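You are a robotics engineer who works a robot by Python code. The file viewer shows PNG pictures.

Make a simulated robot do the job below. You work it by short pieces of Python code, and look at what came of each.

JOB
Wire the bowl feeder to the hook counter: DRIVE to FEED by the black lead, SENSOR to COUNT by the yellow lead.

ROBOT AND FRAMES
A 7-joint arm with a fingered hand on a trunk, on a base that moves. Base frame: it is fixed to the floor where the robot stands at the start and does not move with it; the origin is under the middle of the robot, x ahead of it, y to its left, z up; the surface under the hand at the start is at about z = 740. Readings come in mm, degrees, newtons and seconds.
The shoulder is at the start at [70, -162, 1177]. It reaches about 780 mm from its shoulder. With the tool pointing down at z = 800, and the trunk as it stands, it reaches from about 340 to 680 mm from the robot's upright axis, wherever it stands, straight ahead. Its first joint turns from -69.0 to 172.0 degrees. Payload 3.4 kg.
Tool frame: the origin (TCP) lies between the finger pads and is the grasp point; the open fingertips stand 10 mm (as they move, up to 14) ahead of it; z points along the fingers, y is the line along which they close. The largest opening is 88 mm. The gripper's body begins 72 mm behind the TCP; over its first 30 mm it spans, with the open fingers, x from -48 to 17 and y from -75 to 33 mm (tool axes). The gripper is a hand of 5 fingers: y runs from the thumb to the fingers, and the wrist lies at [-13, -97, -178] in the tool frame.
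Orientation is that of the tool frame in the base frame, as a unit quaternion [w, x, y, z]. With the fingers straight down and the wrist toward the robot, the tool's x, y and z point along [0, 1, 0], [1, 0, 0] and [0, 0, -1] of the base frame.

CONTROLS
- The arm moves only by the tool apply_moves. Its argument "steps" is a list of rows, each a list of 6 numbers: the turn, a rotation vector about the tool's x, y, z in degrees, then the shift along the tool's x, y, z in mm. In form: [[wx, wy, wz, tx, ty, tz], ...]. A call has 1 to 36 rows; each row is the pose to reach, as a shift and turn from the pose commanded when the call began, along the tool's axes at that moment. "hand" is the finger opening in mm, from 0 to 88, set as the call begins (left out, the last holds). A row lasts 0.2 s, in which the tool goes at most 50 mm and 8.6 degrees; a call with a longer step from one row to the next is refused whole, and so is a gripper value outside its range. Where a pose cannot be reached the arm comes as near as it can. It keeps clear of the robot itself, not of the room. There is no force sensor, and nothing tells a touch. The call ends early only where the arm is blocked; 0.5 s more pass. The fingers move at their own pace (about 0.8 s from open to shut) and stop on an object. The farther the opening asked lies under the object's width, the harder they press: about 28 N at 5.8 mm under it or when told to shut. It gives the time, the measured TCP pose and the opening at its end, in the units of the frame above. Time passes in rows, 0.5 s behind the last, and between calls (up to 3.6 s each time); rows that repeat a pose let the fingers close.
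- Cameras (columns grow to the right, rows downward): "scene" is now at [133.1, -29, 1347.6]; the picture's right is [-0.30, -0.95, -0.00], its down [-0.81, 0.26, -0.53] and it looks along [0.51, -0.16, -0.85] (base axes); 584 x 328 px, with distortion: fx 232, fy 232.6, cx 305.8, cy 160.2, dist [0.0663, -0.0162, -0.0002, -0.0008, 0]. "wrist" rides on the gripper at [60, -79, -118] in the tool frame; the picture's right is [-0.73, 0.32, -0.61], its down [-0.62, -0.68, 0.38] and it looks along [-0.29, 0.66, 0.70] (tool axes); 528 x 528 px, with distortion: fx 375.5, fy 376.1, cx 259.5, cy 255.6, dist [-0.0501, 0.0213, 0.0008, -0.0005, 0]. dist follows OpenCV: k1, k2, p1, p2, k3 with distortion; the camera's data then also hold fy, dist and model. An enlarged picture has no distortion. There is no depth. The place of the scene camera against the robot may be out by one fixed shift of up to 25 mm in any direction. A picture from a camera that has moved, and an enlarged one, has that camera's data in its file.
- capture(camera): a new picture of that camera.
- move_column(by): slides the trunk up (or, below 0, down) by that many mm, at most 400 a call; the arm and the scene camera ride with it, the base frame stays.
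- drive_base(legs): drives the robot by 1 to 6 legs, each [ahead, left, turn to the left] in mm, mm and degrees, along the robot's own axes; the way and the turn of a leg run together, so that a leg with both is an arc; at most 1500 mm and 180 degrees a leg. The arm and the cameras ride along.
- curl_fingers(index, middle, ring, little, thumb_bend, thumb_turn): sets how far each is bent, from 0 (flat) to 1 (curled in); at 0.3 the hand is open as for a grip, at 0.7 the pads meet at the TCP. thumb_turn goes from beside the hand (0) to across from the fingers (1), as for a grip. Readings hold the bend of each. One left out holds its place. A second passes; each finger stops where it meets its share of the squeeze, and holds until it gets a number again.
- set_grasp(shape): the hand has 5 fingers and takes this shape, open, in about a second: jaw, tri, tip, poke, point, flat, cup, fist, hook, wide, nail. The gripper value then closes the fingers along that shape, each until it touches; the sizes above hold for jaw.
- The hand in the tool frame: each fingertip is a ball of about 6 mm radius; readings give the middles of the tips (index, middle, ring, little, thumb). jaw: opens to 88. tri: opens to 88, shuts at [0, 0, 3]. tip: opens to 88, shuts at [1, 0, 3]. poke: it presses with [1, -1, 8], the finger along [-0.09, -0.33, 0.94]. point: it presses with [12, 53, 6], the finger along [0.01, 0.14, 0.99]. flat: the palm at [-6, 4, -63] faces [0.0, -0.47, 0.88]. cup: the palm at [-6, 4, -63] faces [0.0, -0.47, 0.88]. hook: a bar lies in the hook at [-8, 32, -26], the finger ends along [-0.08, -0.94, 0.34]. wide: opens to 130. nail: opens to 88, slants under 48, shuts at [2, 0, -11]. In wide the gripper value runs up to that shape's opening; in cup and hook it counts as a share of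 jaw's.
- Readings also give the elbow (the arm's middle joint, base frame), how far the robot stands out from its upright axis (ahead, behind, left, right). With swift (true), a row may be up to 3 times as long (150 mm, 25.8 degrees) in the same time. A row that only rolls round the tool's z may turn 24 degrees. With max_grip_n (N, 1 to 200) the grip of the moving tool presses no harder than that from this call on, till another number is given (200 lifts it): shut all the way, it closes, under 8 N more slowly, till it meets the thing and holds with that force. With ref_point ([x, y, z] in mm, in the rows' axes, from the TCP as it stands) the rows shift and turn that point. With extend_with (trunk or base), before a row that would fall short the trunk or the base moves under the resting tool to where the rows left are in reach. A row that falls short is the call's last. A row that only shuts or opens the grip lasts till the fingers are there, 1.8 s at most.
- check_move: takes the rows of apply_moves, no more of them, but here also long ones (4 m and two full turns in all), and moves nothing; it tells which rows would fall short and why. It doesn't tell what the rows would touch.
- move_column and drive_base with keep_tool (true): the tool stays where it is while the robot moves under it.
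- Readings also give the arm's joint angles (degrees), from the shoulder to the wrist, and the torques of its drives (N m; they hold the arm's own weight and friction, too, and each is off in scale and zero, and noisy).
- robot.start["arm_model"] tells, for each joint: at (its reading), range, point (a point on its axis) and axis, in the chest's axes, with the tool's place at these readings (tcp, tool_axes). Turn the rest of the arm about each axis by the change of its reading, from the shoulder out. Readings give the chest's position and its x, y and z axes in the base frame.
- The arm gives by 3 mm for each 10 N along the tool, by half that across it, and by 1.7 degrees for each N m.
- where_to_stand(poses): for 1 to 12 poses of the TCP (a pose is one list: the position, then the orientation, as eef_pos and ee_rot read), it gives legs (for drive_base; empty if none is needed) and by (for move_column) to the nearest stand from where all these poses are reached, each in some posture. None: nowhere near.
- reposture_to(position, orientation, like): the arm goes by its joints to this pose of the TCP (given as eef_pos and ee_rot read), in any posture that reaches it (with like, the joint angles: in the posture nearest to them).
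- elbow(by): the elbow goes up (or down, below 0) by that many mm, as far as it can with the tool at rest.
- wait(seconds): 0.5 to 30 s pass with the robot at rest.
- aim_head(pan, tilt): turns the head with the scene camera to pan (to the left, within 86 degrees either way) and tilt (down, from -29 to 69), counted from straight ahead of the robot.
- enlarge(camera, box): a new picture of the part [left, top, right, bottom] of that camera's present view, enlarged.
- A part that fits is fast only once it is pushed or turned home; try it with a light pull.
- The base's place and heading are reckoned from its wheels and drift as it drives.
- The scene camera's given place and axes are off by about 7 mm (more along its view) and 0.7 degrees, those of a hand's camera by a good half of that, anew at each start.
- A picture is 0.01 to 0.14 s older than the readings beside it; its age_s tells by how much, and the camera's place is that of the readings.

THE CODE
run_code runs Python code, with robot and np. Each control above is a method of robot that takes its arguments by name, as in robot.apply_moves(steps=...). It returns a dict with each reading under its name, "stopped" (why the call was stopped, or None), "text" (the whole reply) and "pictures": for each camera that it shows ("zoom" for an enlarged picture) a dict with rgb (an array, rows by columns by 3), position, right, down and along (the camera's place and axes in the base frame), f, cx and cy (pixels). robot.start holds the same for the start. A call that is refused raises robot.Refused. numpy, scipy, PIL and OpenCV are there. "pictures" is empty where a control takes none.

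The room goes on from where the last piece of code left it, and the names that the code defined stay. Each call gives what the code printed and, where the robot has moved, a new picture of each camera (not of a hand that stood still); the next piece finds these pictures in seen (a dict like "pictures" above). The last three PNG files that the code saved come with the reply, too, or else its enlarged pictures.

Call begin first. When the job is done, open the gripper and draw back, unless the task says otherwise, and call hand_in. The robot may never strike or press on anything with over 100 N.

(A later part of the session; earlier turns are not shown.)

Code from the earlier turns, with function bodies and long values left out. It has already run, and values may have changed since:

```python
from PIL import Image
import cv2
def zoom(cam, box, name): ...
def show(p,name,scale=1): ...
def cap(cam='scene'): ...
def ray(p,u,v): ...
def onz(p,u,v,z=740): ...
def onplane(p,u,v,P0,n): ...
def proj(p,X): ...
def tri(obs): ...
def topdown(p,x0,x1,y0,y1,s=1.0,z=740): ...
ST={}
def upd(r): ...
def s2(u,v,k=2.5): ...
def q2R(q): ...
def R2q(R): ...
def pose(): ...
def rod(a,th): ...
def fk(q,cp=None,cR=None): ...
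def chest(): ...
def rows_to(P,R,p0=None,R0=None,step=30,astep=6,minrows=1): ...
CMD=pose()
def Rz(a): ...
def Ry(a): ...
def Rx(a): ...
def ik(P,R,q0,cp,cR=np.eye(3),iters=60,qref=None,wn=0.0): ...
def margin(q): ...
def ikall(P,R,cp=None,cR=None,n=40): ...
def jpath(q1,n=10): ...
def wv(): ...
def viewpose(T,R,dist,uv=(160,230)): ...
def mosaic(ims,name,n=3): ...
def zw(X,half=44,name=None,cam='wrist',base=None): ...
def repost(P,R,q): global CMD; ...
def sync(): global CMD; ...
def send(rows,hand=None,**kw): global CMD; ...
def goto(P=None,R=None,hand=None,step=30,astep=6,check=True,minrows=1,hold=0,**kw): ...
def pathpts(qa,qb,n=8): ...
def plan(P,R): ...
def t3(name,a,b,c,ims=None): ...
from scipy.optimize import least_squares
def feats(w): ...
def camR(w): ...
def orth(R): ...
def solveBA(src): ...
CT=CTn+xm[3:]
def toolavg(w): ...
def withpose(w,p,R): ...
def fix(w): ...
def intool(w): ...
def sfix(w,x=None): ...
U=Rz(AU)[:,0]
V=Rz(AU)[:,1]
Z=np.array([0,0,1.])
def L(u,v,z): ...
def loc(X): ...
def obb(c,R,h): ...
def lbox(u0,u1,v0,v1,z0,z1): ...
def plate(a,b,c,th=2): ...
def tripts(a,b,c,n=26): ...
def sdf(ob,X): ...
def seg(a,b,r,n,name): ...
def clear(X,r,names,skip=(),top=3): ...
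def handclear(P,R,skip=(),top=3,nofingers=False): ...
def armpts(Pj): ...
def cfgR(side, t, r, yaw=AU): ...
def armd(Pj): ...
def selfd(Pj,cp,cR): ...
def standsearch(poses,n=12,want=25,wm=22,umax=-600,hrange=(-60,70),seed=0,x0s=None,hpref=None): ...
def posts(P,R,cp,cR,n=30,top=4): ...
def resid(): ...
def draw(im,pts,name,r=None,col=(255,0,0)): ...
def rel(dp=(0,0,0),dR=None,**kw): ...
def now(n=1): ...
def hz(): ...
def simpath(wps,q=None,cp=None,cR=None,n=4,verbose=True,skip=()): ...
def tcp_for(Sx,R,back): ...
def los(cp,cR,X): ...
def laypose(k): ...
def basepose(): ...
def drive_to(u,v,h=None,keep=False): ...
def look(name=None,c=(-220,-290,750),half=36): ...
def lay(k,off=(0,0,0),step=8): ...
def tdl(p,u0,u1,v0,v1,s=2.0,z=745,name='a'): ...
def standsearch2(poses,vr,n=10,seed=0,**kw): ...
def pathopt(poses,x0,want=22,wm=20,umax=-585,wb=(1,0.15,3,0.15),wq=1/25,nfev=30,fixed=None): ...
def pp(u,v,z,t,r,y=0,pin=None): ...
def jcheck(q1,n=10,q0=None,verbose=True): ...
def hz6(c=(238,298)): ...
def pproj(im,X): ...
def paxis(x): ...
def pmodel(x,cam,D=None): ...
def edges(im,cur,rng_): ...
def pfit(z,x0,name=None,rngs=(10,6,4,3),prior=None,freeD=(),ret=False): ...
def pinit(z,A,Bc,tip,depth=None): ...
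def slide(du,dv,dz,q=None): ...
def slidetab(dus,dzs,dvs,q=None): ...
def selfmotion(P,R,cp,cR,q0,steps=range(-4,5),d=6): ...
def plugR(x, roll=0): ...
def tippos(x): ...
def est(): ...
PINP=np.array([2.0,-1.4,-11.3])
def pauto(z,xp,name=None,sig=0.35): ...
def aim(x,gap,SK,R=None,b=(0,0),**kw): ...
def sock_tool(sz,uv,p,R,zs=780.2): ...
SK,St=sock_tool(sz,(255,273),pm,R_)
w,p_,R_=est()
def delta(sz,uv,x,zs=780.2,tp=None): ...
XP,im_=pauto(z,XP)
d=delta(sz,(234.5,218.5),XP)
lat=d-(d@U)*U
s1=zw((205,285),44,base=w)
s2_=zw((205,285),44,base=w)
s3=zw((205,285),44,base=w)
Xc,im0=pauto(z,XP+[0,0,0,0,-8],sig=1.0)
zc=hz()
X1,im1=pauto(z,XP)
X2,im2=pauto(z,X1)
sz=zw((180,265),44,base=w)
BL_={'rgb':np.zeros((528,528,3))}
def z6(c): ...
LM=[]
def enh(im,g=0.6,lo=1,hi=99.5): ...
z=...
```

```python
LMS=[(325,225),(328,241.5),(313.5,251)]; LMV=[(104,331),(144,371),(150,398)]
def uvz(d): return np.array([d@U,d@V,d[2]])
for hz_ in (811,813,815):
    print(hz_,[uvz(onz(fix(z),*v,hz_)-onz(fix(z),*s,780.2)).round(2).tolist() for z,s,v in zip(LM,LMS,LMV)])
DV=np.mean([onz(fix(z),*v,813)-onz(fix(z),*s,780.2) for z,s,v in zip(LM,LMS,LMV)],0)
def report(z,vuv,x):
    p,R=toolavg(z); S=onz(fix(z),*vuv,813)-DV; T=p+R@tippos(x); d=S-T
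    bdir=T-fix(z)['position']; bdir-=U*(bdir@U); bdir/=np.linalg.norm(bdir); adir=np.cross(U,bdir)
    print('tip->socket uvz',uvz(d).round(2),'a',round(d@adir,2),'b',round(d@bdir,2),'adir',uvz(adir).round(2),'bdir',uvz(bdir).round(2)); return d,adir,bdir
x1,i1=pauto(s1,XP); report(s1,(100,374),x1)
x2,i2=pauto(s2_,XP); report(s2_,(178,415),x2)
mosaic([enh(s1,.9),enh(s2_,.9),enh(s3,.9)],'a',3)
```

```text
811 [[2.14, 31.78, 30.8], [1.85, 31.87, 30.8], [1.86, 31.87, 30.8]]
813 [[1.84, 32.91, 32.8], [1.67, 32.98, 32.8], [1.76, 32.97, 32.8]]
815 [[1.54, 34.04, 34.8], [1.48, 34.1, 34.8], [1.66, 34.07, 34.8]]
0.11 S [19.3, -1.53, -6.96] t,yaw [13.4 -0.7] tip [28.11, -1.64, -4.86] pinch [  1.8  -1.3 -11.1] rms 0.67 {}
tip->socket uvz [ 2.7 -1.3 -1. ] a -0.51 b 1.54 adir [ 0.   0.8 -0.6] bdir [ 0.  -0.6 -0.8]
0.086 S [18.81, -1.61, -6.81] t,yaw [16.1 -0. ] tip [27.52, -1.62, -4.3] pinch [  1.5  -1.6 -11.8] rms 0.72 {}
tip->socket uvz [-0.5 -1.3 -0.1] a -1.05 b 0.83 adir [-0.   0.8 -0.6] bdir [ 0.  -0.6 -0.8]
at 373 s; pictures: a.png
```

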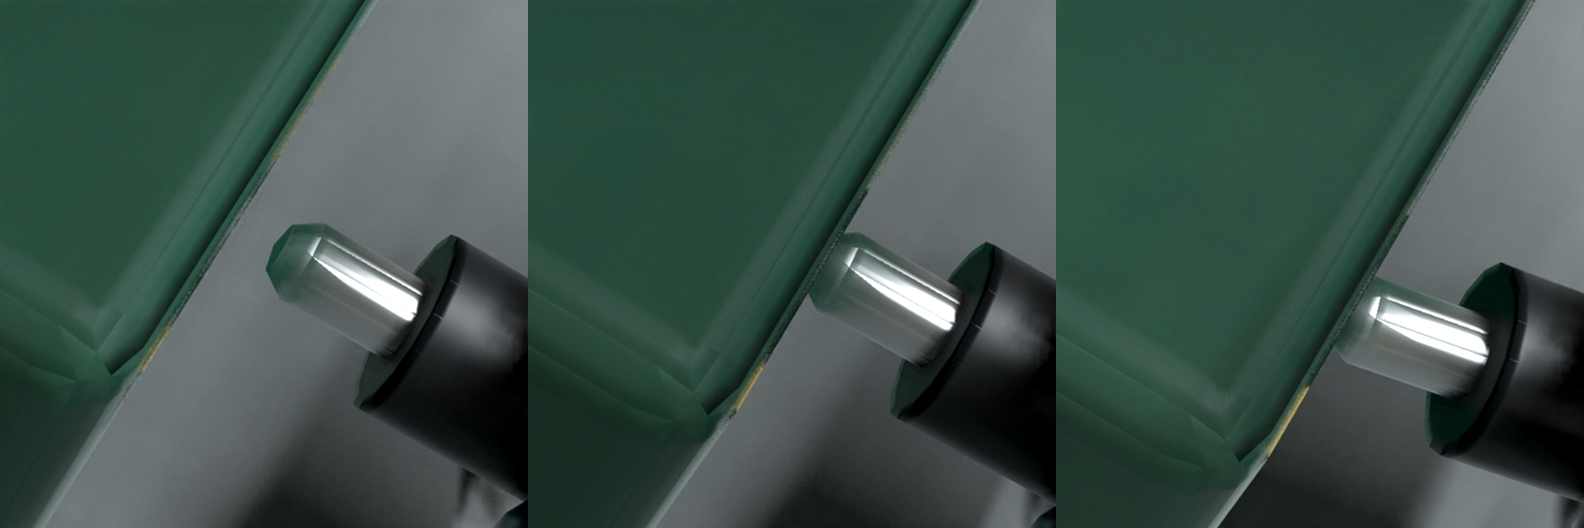

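```python
def gimg(z): 
    g=np.log(z['rgb'].astype(np.float32).mean(2)+8); return g-cv2.GaussianBlur(g,(0,0),8)
def mktmpl(z,uv,h=26): 
    u,v=int(round(uv[0])),int(round(uv[1])); return gimg(z)[v-h:v+h+1,u-h:u+h+1].copy(),np.array([h+uv[0]-u,h+uv[1]-v])
def findt(z,T,guess=None,rad=70):
    m=cv2.matchTemplate(gimg(z),T[0],cv2.TM_CCOEFF_NORMED)
    if guess is not None:
        yy,xx=np.mgrid[:m.shape[0],:m.shape[1]]; m=np.where(np.hypot(xx+T[1][0]-guess[0],yy+T[1][1]-guess[1])<rad,m,-1)
    y,x=np.unravel_index(m.argmax(),m.shape); return np.array([x,y])+T[1],float(m.max())
TV=mktmpl(LM[2],LMV[2])
for z in LM+[s1,s2_,s3]: print(findt(z,TV))
def meas(c=(205,285)):
    global XP
    z=z6(c); zp=hz6(); XP,img=pauto(zp,XP); uv,sc=findt(z,TV); print('  lm',uv,round(sc,2),end=' ')
    d,ad,bd=report(z,uv,XP); return d,ad,bd,z,img
d,ad,bd,z,img=meas()
rel(d-2.5*U,step=1,hold=2); d,ad,bd,z,img=meas()
mosaic([enh(z,.9),img],'a',2)
```

```text
(array([106, 333]), 0.8681589961051941)
(array([145, 370]), 0.9490100145339966)
(array([150, 398]), 1.0)
(array([111, 375]), 0.9217506647109985)
(array([180, 414]), 0.7542288303375244)
(array([336, 217]), 0.45279109477996826)
0.112 S [19.58, -0.31, -7.46] t,yaw [12.3  3.4] tip [28.42, 0.23, -5.53] pinch [  2.   -1.4 -11.3] rms 0.69 {}
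  lm [ 30 338] 0.94 tip->socket uvz [ 6.   0.1 -2.9] a 1.75 b 2.33 adir [ 0.   0.8 -0.6] bdir [ 0.  -0.6 -0.8]
0.112 S [18.6, -1.27, -6.84] t,yaw [13.5 -1.5] tip [27.41, -1.5, -4.73] pinch [  1.1  -0.8 -11. ] rms 0.79 {}
  lm [141 353] 0.88 tip->socket uvz [ 2.5 -1.3  2.3] a -2.32 b -1.18 adir [ 0.   0.8 -0.6] bdir [-0.  -0.6 -0.8]
at 374 s; pictures: scene, wrist, a.png
```

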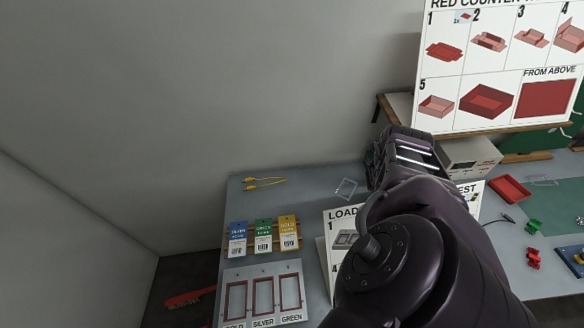

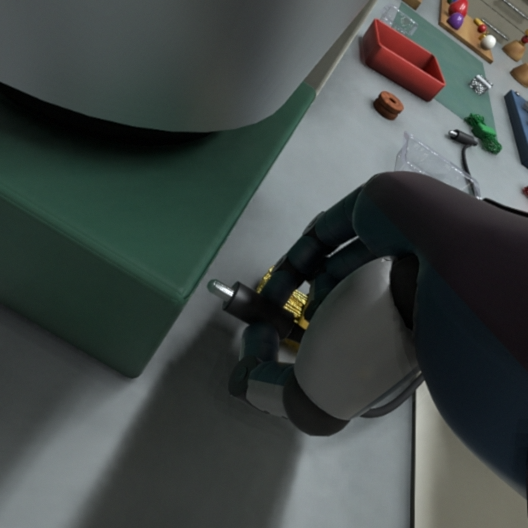

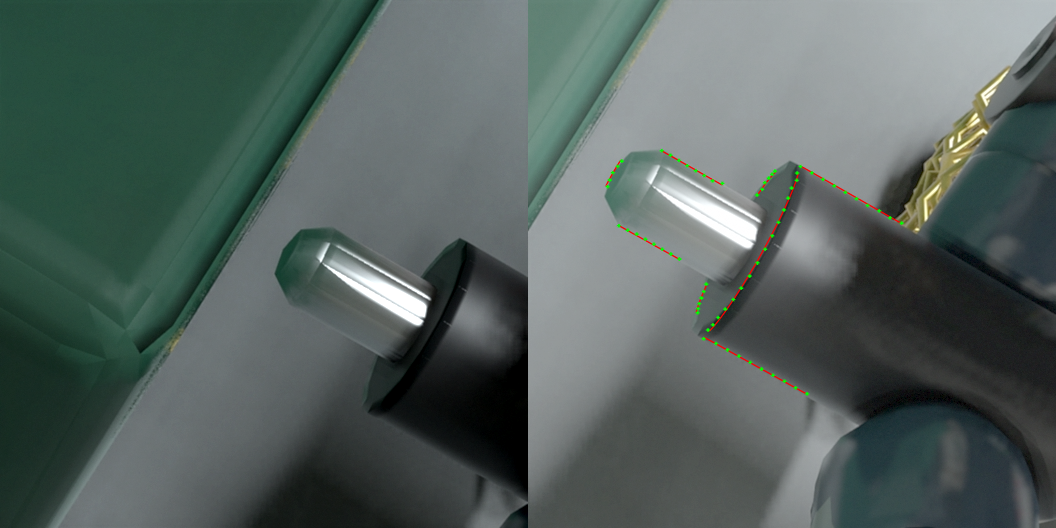

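```python
for k in range(4):
    upd(robot.wait(seconds=0.7)); meas(); print(ST['time'],ST['eef_pos'])
for k in range(3):
    send([[0]*6]*2); meas(); print(ST['time'],ST['eef_pos'])
```

```text
0.112 S [18.6, -1.26, -6.85] t,yaw [13.4 -1.4] tip [27.41, -1.48, -4.75] pinch [  1.1  -0.8 -11. ] rms 0.77 {}
  lm [141 351] 0.89 tip->socket uvz [ 2.5 -1.3  2.2] a -2.35 b -1.13 adir [ 0.   0.8 -0.6] bdir [-0.  -0.6 -0.8]
375.0 [509.8, 397.2, 767.4]
0.112 S [18.59, -1.24, -6.81] t,yaw [13.4 -1.4] tip [27.4, -1.45, -4.71] pinch [  1.1  -0.8 -11. ] rms 0.78 {}
  lm [141 353] 0.88 tip->socket uvz [ 2.5 -1.2  2.2] a -2.29 b -1.17 adir [ 0.   0.8 -0.6] bdir [-0.  -0.6 -0.8]
375.7 [509.8, 397.1, 767.5]
0.112 S [18.59, -1.24, -6.82] t,yaw [13.4 -1.4] tip [27.4, -1.46, -4.72] pinch [  1.1  -0.8 -11. ] rms 0.78 {}
  lm [141 352] 0.89 tip->socket uvz [ 2.5 -1.3  2.2] a -2.32 b -1.14 adir [-0.   0.8 -0.6] bdir [-0.  -0.6 -0.8]
376.4 [509.8, 397.1, 767.5]
0.112 S [18.6, -1.25, -6.83] t,yaw [13.4 -1.4] tip [27.41, -1.46, -4.73] pinch [  1.1  -0.8 -11. ] rms 0.78 {}
  lm [141 352] 0.89 tip->socket uvz [ 2.5 -1.3  2.2] a -2.32 b -1.12 adir [-0.   0.8 -0.6] bdir [ 0.  -0.6 -0.8]
377.1 [509.8, 397.1, 767.5]
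0.112 S [18.58, -1.24, -6.8] t,yaw [13.4 -1.4] tip [27.39, -1.45, -4.7] pinch [  1.1  -0.8 -11. ] rms 0.78 {}
  lm [141 352] 0.89 tip->socket uvz [ 2.5 -1.3  2.3] a -2.33 b -1.15 adir [-0.   0.8 -0.6] bdir [ 0.  -0.6 -0.8]
377.6 [509.8, 397.1, 767.5]
0.112 S [19.25, -0.65, -7.15] t,yaw [12.8  1.4] tip [28.08, -0.43, -5.14] pinch [  1.7  -1.1 -11.1] rms 0.67 {}
  lm [141 352] 0.87 tip->socket uvz [ 1.9 -0.3  1.7] a -1.17 b -1.21 adir [-0.   0.8 -0.6] bdir [ 0.  -0.6 -0.8]
378.1 [509.8, 397.1, 767.5]
0.113 S [19.3, -0.62, -7.24] t,yaw [12.8  1.8] tip [28.13, -0.35, -5.24] pinch [  1.8  -1.2 -11.2] rms 0.64 {}
  lm [141 352] 0.88 tip->socket uvz [ 1.9 -0.2  1.6] a -1.04 b -1.17 adir [-0.   0.8 -0.6] bdir [-0.  -0.6 -0.8]
378.6 [509.8, 397.1, 767.5]
at 379 s; pictures: scene, wrist, 553_zoom.png, 555_zoom.png, 556_zoom.png
```

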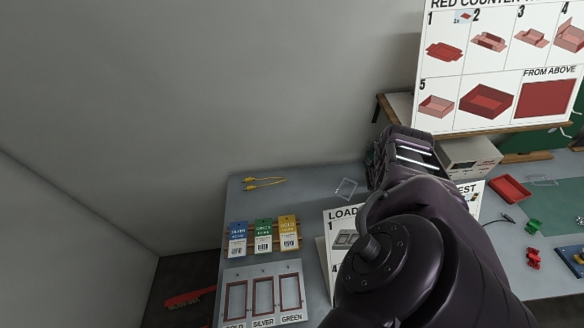

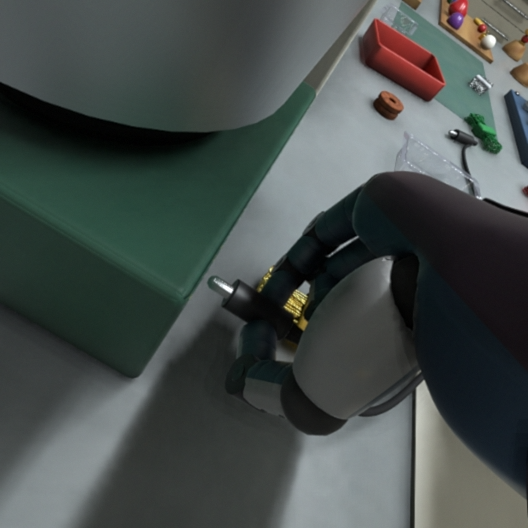

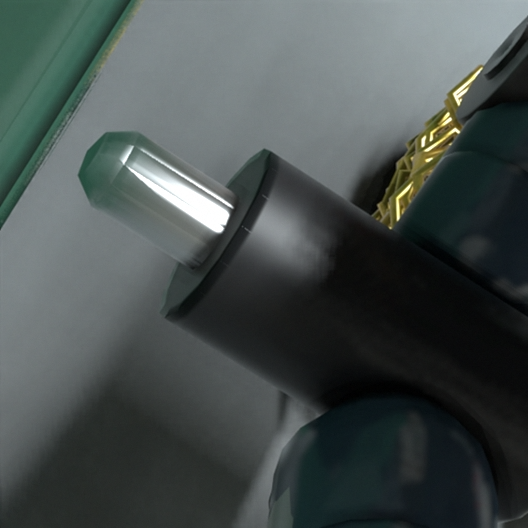

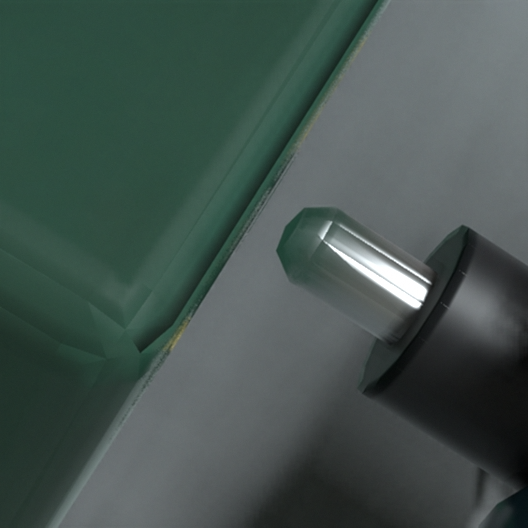

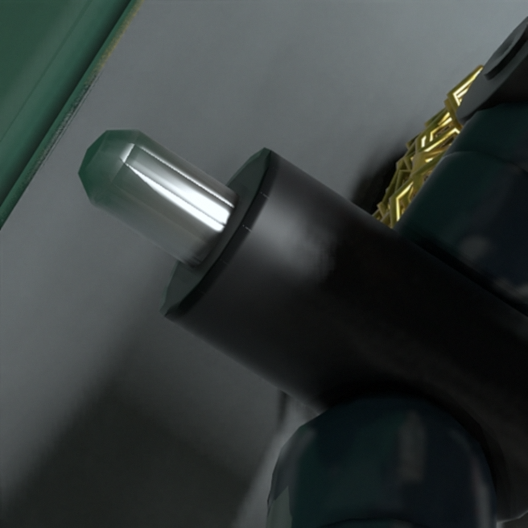

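```python
def servo(gap=1.8,abias=0.0,bbias=0.0,n=7,tol=0.35,btol=0.6):
    for k in range(n):
        d,ad,bd,z,img=meas(); ea=d@ad-abias; eb=d@bd-bbias; eu=d@U-gap
        if abs(ea)<tol and abs(eb)<btol and abs(eu)<1.0: return True,d,z
        rel(0.8*ea*ad+0.55*eb*bd+0.7*eu*U,step=1,hold=1)
    return False,d,z
ok,d,z0=servo(abias=0.15)
if ok:
    rel((d@U+3.0)*U,step=1,hold=1); s1=z6((205,285)); print(toolavg(s1)[0]-CMD[0]); mosaic([enh(z0,.9),enh(s1,.9),hz()],'a',3)
```

```text
0.113 S [19.29, -0.58, -7.2] t,yaw [12.7  1.8] tip [28.12, -0.29, -5.2] pinch [  1.7  -1.2 -11.2] rms 0.65 {}
  lm [141 352] 0.88 tip->socket uvz [ 1.9 -0.1  1.6] a -1.01 b -1.24 adir [-0.   0.8 -0.6] bdir [ 0.  -0.6 -0.8]
0.112 S [19.33, -0.62, -7.23] t,yaw [12.6  1.7] tip [28.17, -0.35, -5.25] pinch [  1.8  -1.1 -11.2] rms 0.68 {}
  lm [116 356] 0.91 tip->socket uvz [ 2.6 -0.1  0.5] a -0.34 b -0.35 adir [ 0.   0.8 -0.6] bdir [-0.  -0.6 -0.8]
lag [ 0.8 -0.9 -3.5] 0.3 None
0.114 S [19.31, -0.58, -7.2] t,yaw [12.6  1.7] tip [28.15, -0.31, -5.22] pinch [  1.8  -1.1 -11.1] rms 0.69 {}
  lm [126 394] 0.88 tip->socket uvz [1.4 1.5 0.9] a 0.71 b -1.63 adir [ 0.   0.8 -0.6] bdir [ 0.  -0.6 -0.8]
lag [-0.7  1.9 -2.7] 0.3 None
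0.116 S [19.12, -0.99, -7.76] t,yaw [12.3 -0.1] tip [27.97, -1.01, -5.83] pinch [  1.5  -0.9 -11.6] rms 0.72 {}
  lm [126 369] 0.9 tip->socket uvz [ 2.3 -0.8 -0.6] a -0.3 b 0.97 adir [-0.   0.8 -0.6] bdir [ 0.  -0.6 -0.8]
0.116 S [19.05, -0.95, -7.67] t,yaw [12.6 -0.1] tip [27.89, -0.97, -5.7] pinch [  1.5  -0.9 -11.6] rms 0.74 {}
  lm [115 387] 0.91 tip->socket uvz [ 2.3 -0.  -1. ] a 0.53 b 0.85 adir [-0.   0.8 -0.6] bdir [-0.  -0.6 -0.8]
0.112 S [18.87, -1.53, -7.35] t,yaw [12.8 -1.2] tip [27.7, -1.72, -5.34] pinch [  1.3  -1.2 -11.3] rms 0.78 {}
  lm [124 384] 0.91 tip->socket uvz [ 2.2 -1.1 -0.5] a -0.61 b 1.02 adir [ 0.   0.8 -0.6] bdir [-0.  -0.6 -0.8]
lag [ 1.3  2.3 -2.4] 0.3 None
0.115 S [18.76, -1.49, -7.14] t,yaw [12.9 -1.4] tip [27.59, -1.72, -5.11] pinch [  1.2  -1.  -11.2] rms 0.78 {}
  lm [151 402] 0.85 tip->socket uvz [ 1.  -0.6  0.5] a -0.74 b -0.04 adir [-0.   0.8 -0.6] bdir [-0.  -0.6 -0.8]
lag [ 1.7  3.1 -2.9] 0.3 None
at 383 s; pictures: scene, wrist, 579_zoom.png, 582_zoom.png, 583_zoom.png
```

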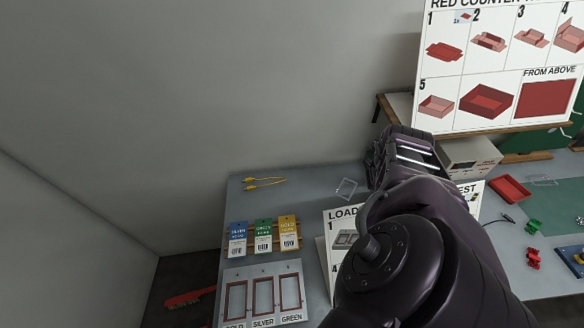

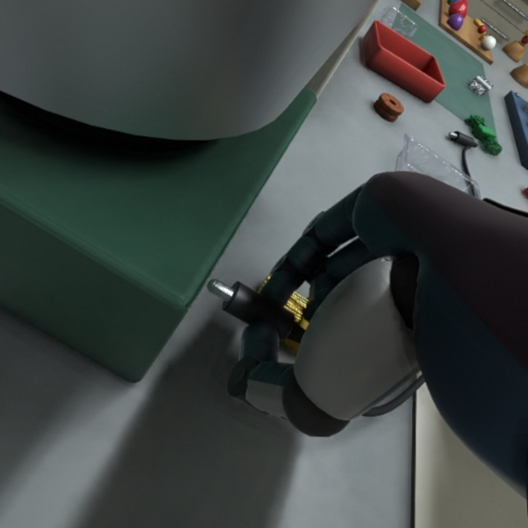

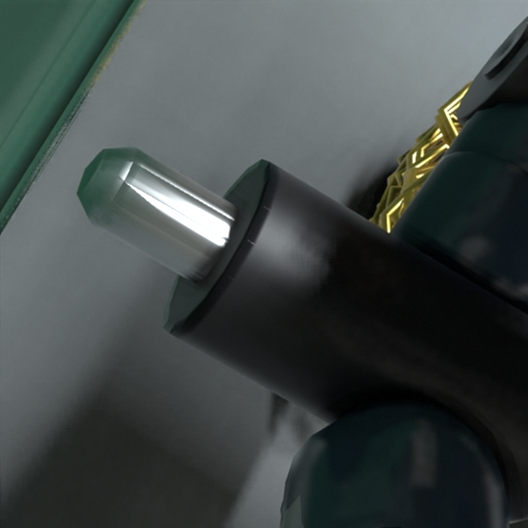

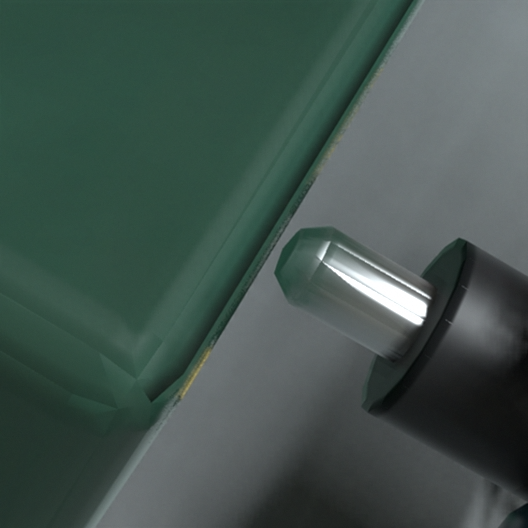

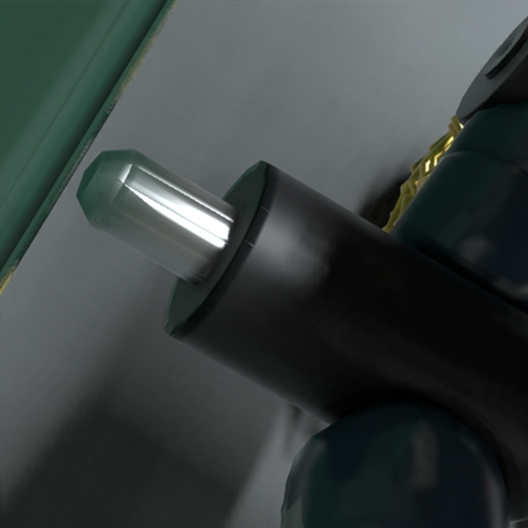

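```python
d,ad,bd,z0,img=meas()
def peck(d,ad,bd,depth=2.8,abias=0.15,bbias=0.0,gb=0.7):
    lat=(d@ad-abias)*ad+gb*(d@bd-bbias)*bd; p0,R0=CMD; g=d@U
    pts_=[lat+U*max(g-1.0,0)*0.5]+[lat+U*s for s in np.linspace(max(g-0.5,0),g+depth,5)]
    rows=[[0,0,0]+list(map(float,R0.T@p)) for p in pts_]; send(rows+[rows[-1]])
peck(d,ad,bd); s1=z6((205,285)); print(toolavg(s1)[0]-CMD[0]); mosaic([enh(z0,.9),enh(s1,.9),hz()],'a',3)
```

```text
0.114 S [18.79, -1.52, -7.22] t,yaw [12.8 -1.4] tip [27.62, -1.75, -5.21] pinch [  1.2  -1.1 -11.2] rms 0.78 {}
  lm [151 396] 0.85 tip->socket uvz [ 1.1 -0.8  0.5] a -0.92 b 0.08 adir [ 0.   0.8 -0.6] bdir [ 0.  -0.6 -0.8]
lag [ 0.4  1.8 -3.2] 0.3 None
[ 0.1  1.2 -3.2]
at 385 s; pictures: scene, wrist, a.png
```

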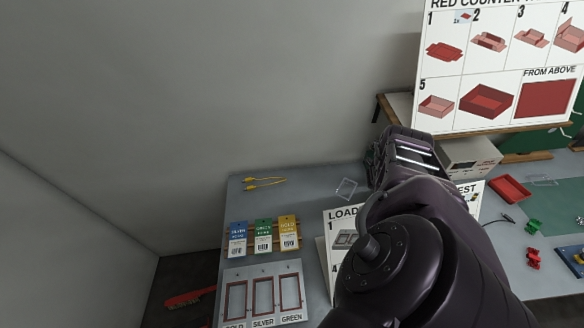

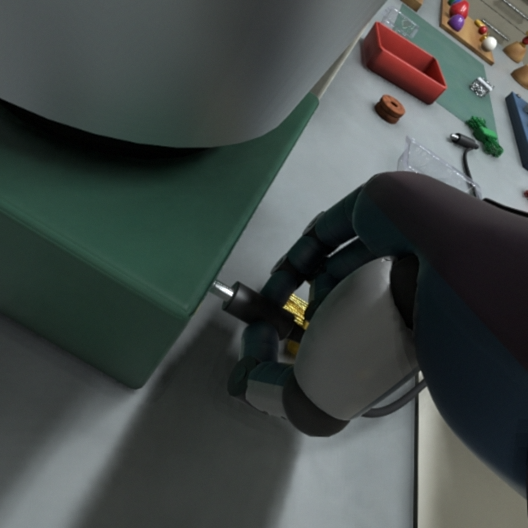

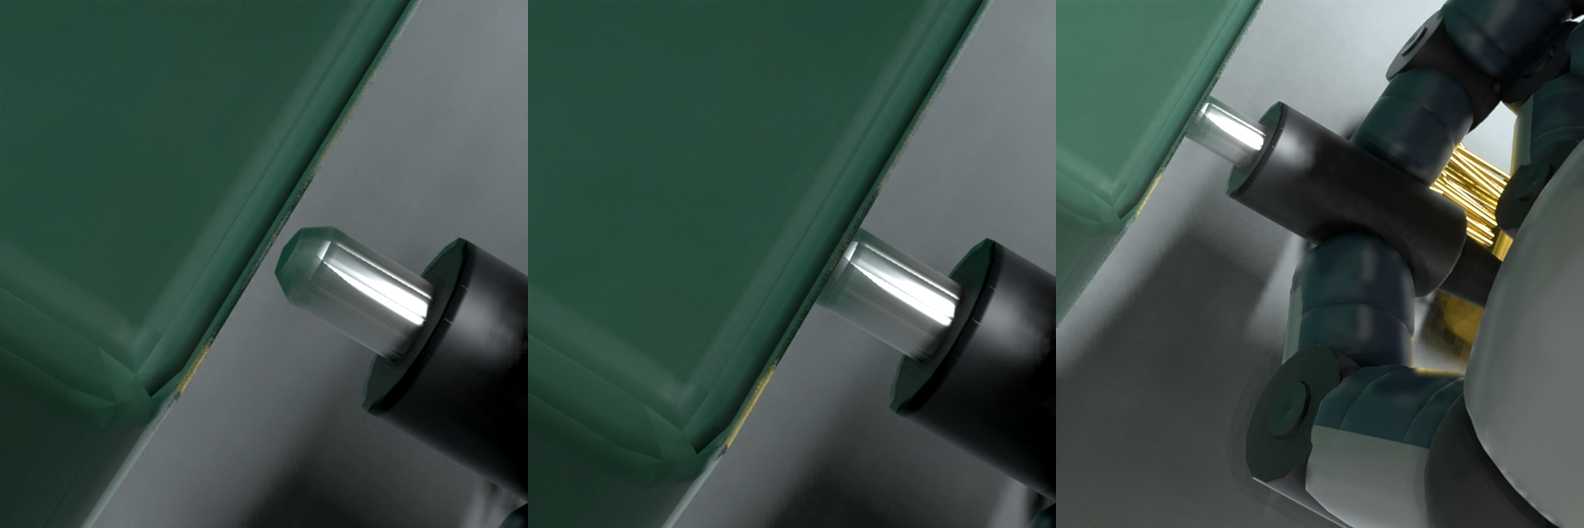

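```python
rel(2.5*U,step=0.7,hold=1); s2_=z6((205,285)); print(toolavg(s2_)[0]-CMD[0],ST['fingertips']); mosaic([enh(s2_,.9),hz()],'a',2)
```

```text
[-0.3 -1.4 -2.3] [[2.6, 8.1, -10.5], [-7.7, -1.7, -48.5], [-21.8, -4.0, -54.8], [-31.2, -5.0, -59.2], [1.1, -10.9, -12.8]]
at 386 s; pictures: scene, wrist, a.png
```

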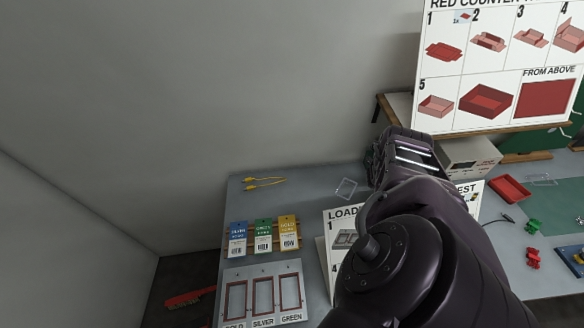

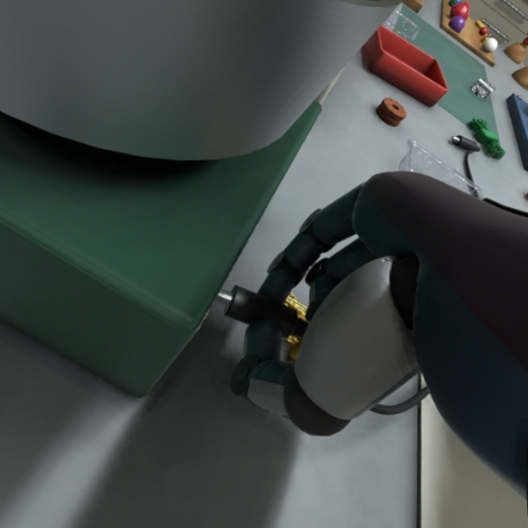

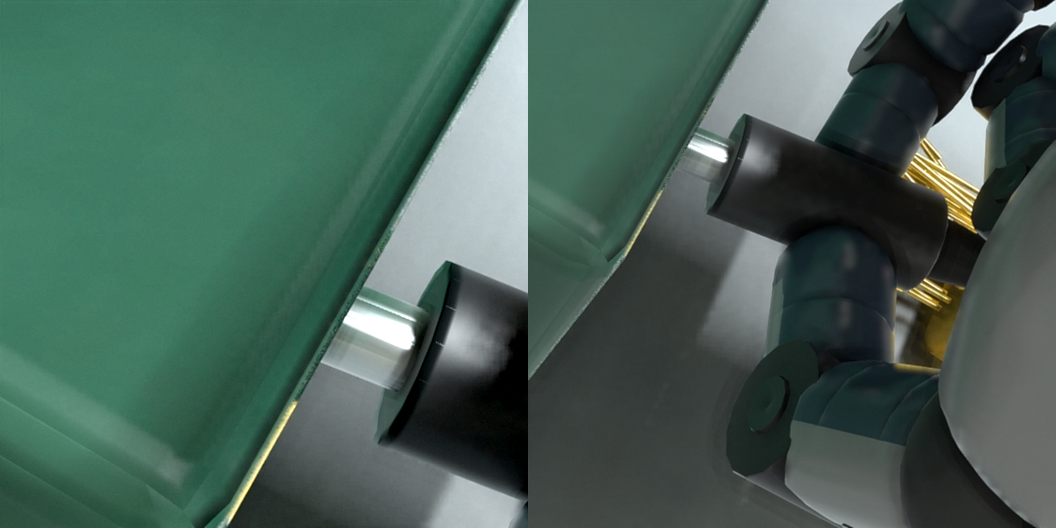

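```python
_pmodel=pmodel
PINVIS=[None]
def pmodel(x,cam,D=None):
    cur=_pmodel(x,cam,D)
    if PINVIS[0] is None: return cur
    return [c for c in cur if c[0] not in('tip','pin')]
def pauto2(z,xp,sig=0.6):
    import io,contextlib
    best=None; pr=lambda x: (x[:3]-18*paxis(x)-PINP)/sig
    for dt in (-7,0,7):
      for dy in (-10,-5,0,5):
        x0=xp.copy(); x0[3]+=dt; x0[4]+=dy; x0[:3]=PINP+[-0.5,0,0]+18*paxis(x0)
        f=io.StringIO()
        with contextlib.redirect_stdout(f): x,img=pfit(z,x0,rngs=(14,8,4,3),prior=pr)
        E=edges(intool(z),pmodel(x,CT),1.5); sc=np.mean([min(e[2],0.15) for c in E for e in c])
        if best is None or sc>best[0]: best=(sc,x,img,f.getvalue())
    print(round(best[0],3),best[3].strip()); return best[1],best[2]
PINVIS[0]=0
zp=hz6(); Xc,img=pauto2(zp,XP); p,R=toolavg(zp); print('axis',uvz(R@paxis(Xc)).round(3).tolist())
zl=z6((205,310)); uv,sc=findt(zl,TV); print(uv,sc); mosaic([img,enh(zl,.9)],'a',2)
```

```text
0.127 S [17.32, -2.47, -6.1] t,yaw [16.5 -8.3] tip [25.92, -3.78, -3.55] pinch [  0.2   0.1 -11.2] rms 0.82 {}
axis [0.986, 0.159, -0.049]
[382 298] 0.5424927473068237
at 386 s; pictures: a.png
```

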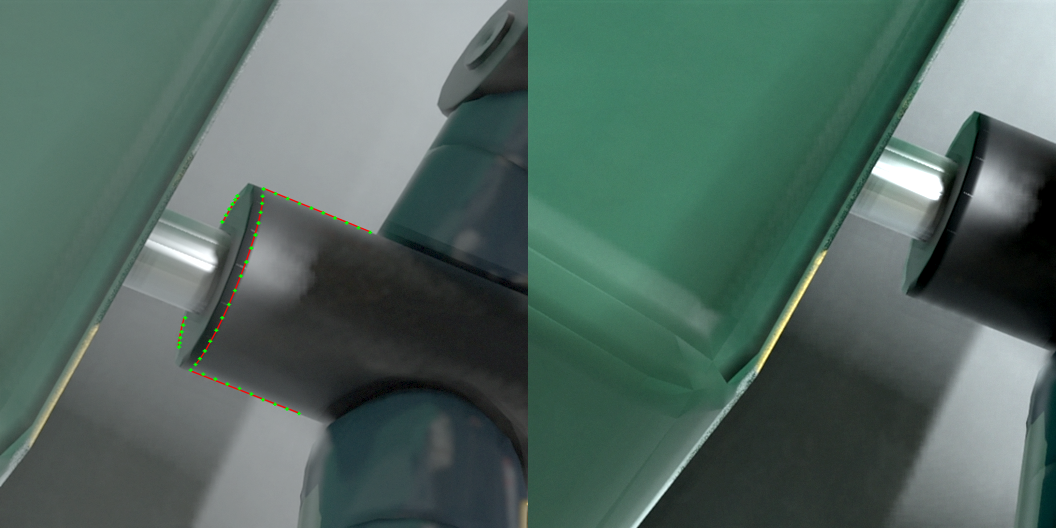

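```python
report(zl,(196,379),Xc)
rel(2.8*V-1.0*Z+0.8*U,step=0.8,hold=1)
zp=hz6(); Xc,img=pauto2(zp,XP); p,R=toolavg(zp); print('axis',uvz(R@paxis(Xc)).round(3).tolist(),p-CMD[0])
zl=z6((205,310)); mosaic([img,enh(zl,.9),hz()],'a',3)
```

```text
tip->socket uvz [-2.2  0.6  1. ] a -0.01 b -1.17 adir [ 0.   0.8 -0.5] bdir [-0.  -0.5 -0.8]
lag [-2.1 -1.5 -2.1] 0.4 None
0.111 S [17.18, -0.24, -5.01] t,yaw [25.4  2.9] tip [25.35, 0.22, -1.12] pinch [  0.9  -1.2 -12.7] rms 0.8 {}
axis [0.978, -0.039, -0.203] [-0.8 -1.7 -1.2]
at 387 s; pictures: scene, wrist, a.png
```

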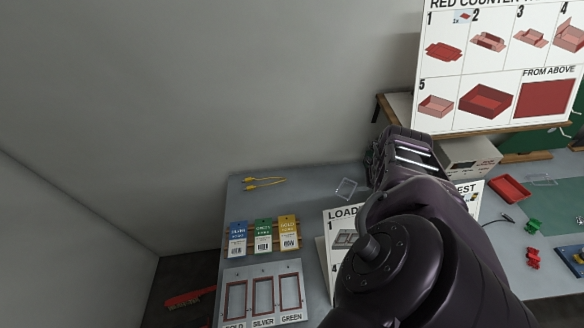

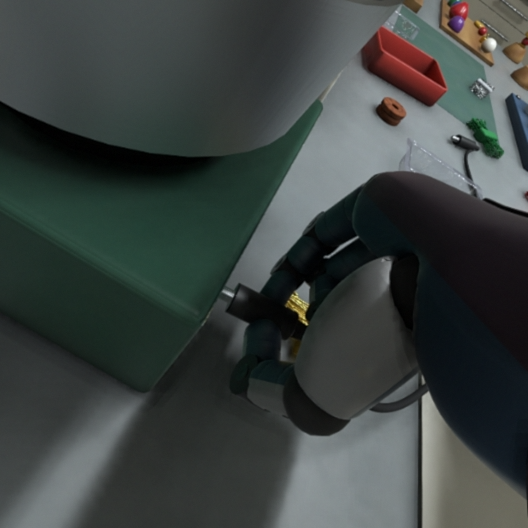

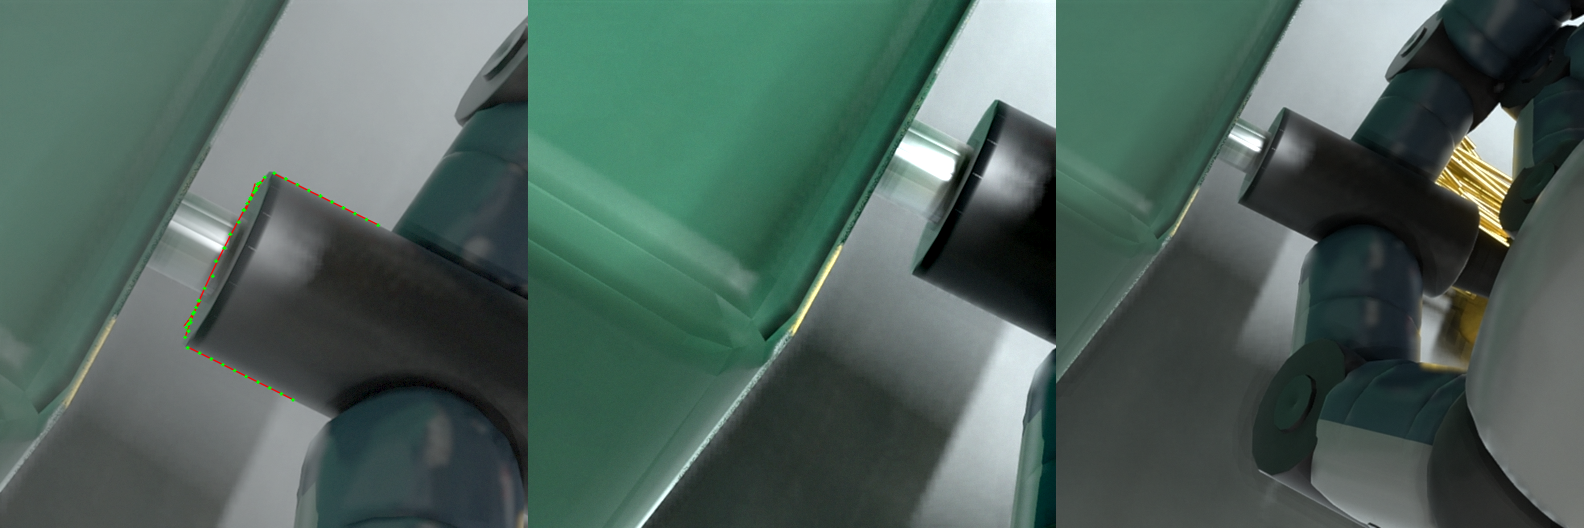

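```python
def pman(z,A,Bc,side=None,t0=15):
    im=intool(z); mid=(np.array(A)+np.array(Bc))/2
    def r(x):
        S=x[:3]-0.5*paxis(x); e=pproj(im,S)[0]-mid; dirn=pproj(im,S-8*paxis(x))[0]-pproj(im,S)[0]; ch=np.array(Bc,float)-A
        return np.r_[e,(x[:3]-18*paxis(x)-PINP)/np.array([1.5,0.6,0.5]),(x[3]-t0)/3]
    x=least_squares(r,np.r_[XP[:3],t0,0]).x
    return pfit(z,x,rngs=(6,4,3,3),prior=lambda x:(x[:3]-18*paxis(x)-PINP)/np.array([1.5,0.6,0.5]))
for t0 in (14,18):
    Xc,img=pman(zp,(272,171),(186,345),t0=t0); print('axis',uvz(R@paxis(Xc)).round(3).tolist())
report(zl,(235,343),Xc); Image.fromarray(img).resize((1056,1056),Image.LANCZOS).save('a.png')
```

```text
S [17.01, -0.94, -6.23] t,yaw [17.  -2.5] tip [25.67, -1.33, -3.59] pinch [ -0.2  -0.2 -11.5] rms 0.47 {}
axis [0.997, 0.056, -0.057]
S [17.06, -0.59, -5.65] t,yaw [20.5 -0.1] tip [25.55, -0.6, -2.48] pinch [  0.2  -0.6 -11.9] rms 0.67 {}
axis [0.993, 0.014, -0.118]
tip->socket uvz [-2.7  1.5  2. ] a 0.16 b -2.53 adir [ 0.   0.8 -0.6] bdir [-0.  -0.6 -0.8]
at 387 s; pictures: a.png
```

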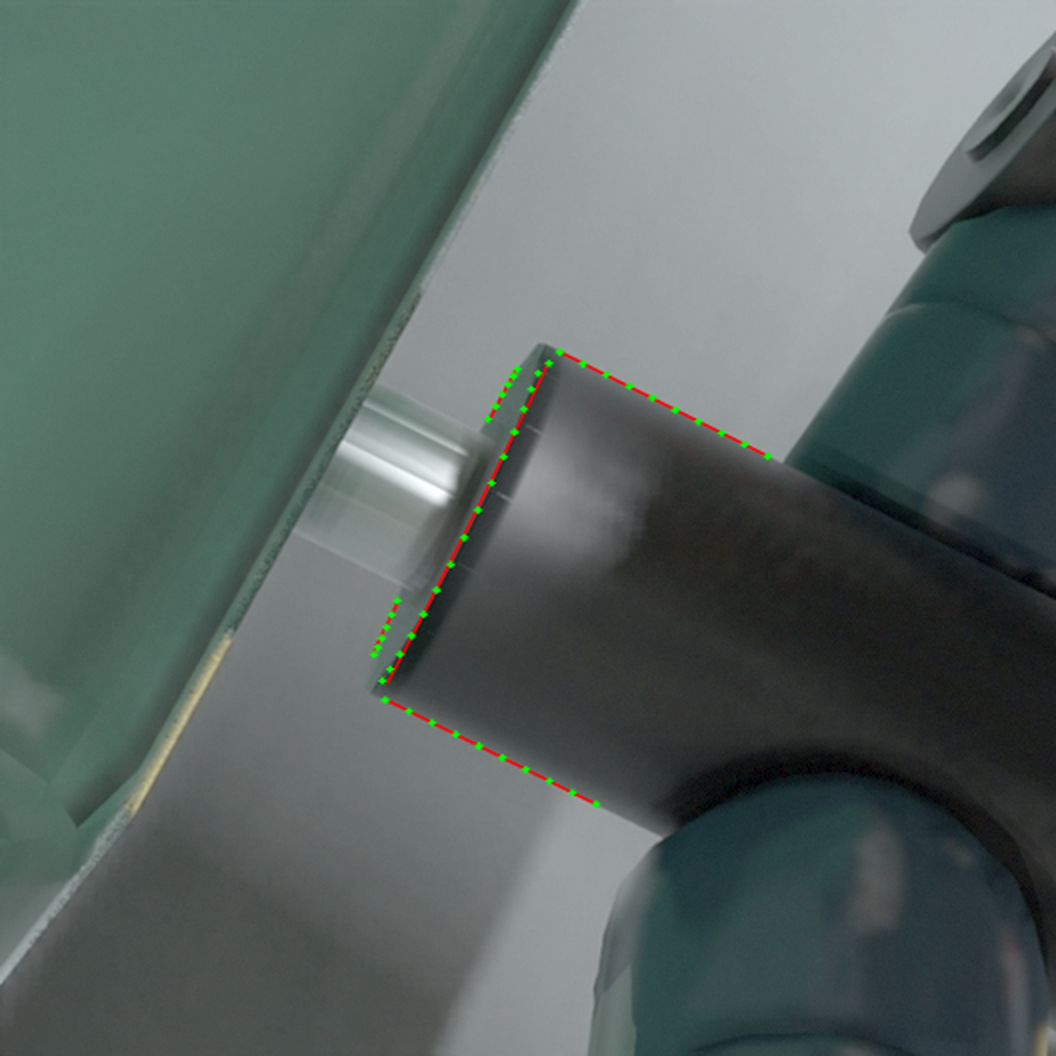

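```python
def state(guess=None):
    global Xc
    zp=hz6(); zl=z6((205,310)); p,R=toolavg(zp)
    import io,contextlib
    best=None; pr=lambda x:(x[:3]-18*paxis(x)-PINP)/np.array([2.5,0.6,0.5])
    for dx in (0,-1,-2,-3,-4):
      for dy in (-9,-4,1,6):
        x0=np.r_[0,0,0,15,dy]; x0=x0.astype(float); x0[:3]=PINP+[dx,0.5,0]+18*paxis(x0)
        f=io.StringIO()
        with contextlib.redirect_stdout(f): x,img=pfit(zp,x0,rngs=(10,6,4,3),prior=pr)
        E=edges(intool(zp),pmodel(x,CT),1.5); sc=np.mean([min(e[2],0.15) for c in E for e in c])-0.002*abs(x[3]-15)
        if best is None or sc>best[0]: best=(sc,x,img,f.getvalue())
    Xc=best[1]; print(best[3].strip()); print('axis',uvz(R@paxis(Xc)).round(3).tolist(),'off',p-CMD[0],ST['fingertips'][0],ST['fingertips'][4])
    mosaic([best[2],enh(zl,.9),hz()],'a',3); return zl
rel(1.2*V-1.3*Z+2.0*U,step=0.7,hold=1); zl=state()
```

```text
lag [-0.8 -1.9 -2.5] 0.2 None
S [17.37, 0.19, -7.21] t,yaw [14.9  2. ] tip [26.12, 0.51, -4.88] pinch [ -0.   -0.4 -11.8] rms 0.76 {}
axis [1.0, -0.022, -0.02] off [-0.9 -2.  -2.3] [3.4, 8.3, -11.0] [2.2, -11.6, -12.0]
at 388 s; pictures: scene, wrist, a.png
```

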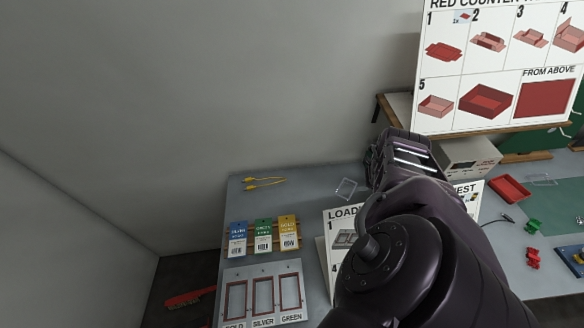

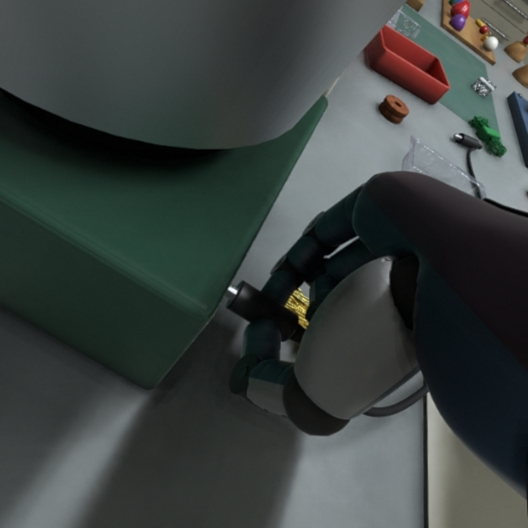

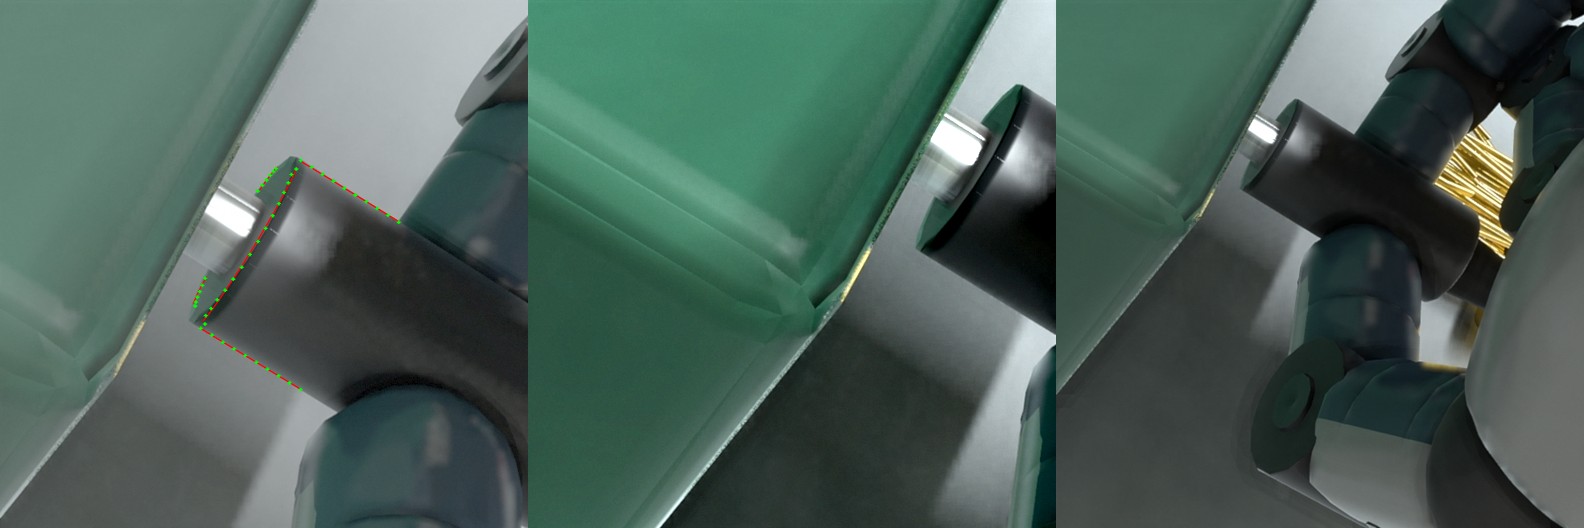

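```python
report(zl,(285,308),Xc)
rel(3.0*U-0.3*V-0.3*Z,step=0.7,hold=1); zl=state(); print(slide(0,0,0))
```

```text
tip->socket uvz [-3.7  1.2  1.9] a -0.08 b -2.26 adir [ 0.   0.8 -0.6] bdir [-0.  -0.6 -0.8]
lag [-3.8 -0.8 -2.8] 0.2 None
S [15.13, 1.39, -7.02] t,yaw [20.2  8.8] tip [23.53, 2.77, -3.92] pinch [ -1.6  -1.3 -13.2] rms 0.96 {}
axis [0.984, -0.14, -0.111] off [-3.3 -0.2 -3.1] [3.4, 8.3, -11.0] [2.2, -11.6, -12.0]
[(11.8, 'feeder', 'thumb'), (14.3, 'bowl', 'index'), (16.5, 'gold', 'index')]
at 390 s; pictures: scene, wrist, a.png
```

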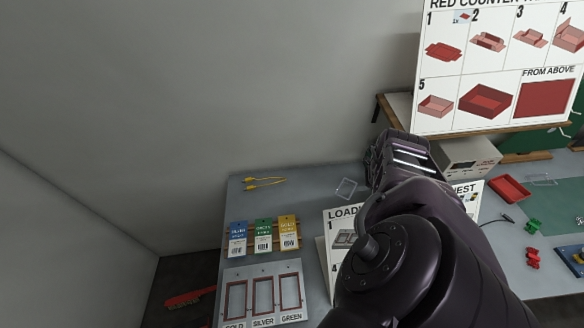

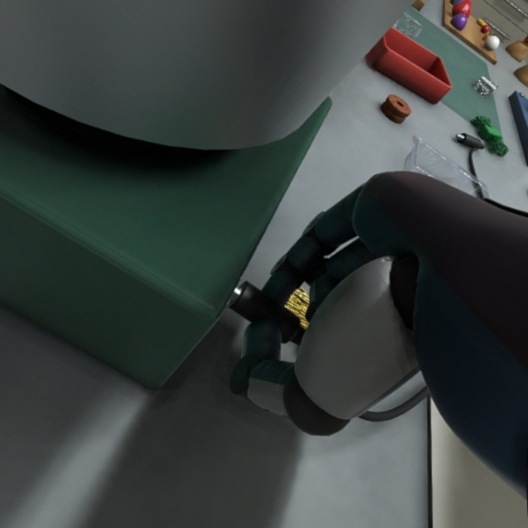

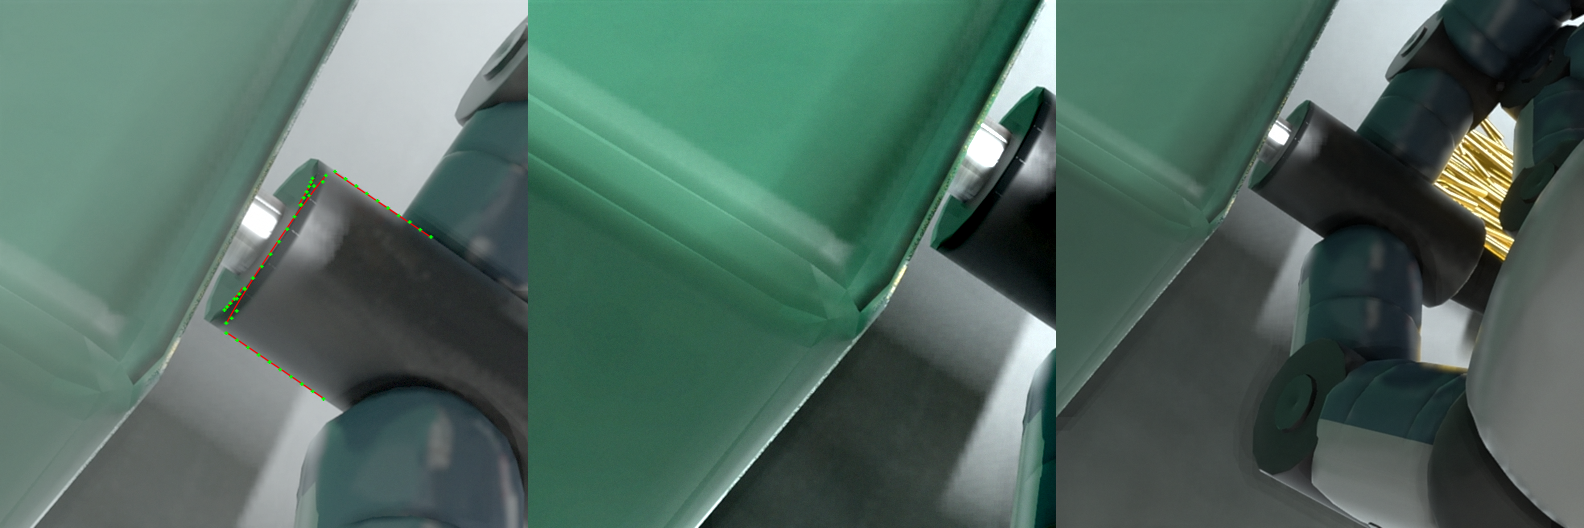

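```python
def state(t0=15):
    global Xc
    zp=hz6(); zl=z6((215,310)); p,R=toolavg(zp)
    print('off',uvz(p-CMD[0]),ST['fingertips'][0],ST['fingertips'][4],ST['gripper_width'],ST['joint torques'])
    mosaic([enh(zp,.7),enh(zl,.9),hz()],'a',3); return zp,zl
report(zl,(331,313),np.r_[16.2,0.9,-7.2,14,5])
send([[0]*6]*4,hand=0,max_grip_n=24)
rel(-0.8*V+1.5*U,step=0.7,hold=1); zp,zl=state()
```

```text
tip->socket uvz [-4.3  2.1  3.1] a -0.1 b -3.77 adir [-0.   0.8 -0.6] bdir [ 0.  -0.6 -0.8]
lag [-3.7 -0.7 -3. ] 0.2 None
lag [-3.  -1.3 -3.1] 0.2 None
off [-2.7 -1.5 -3.2] [3.4, 8.3, -11.0] [1.4, -9.8, -13.4] 6.8 [8.01, 12.66, 2.88, -7.12, -0.93, -0.35, 0.02]
at 392 s; pictures: scene, wrist, a.png
```

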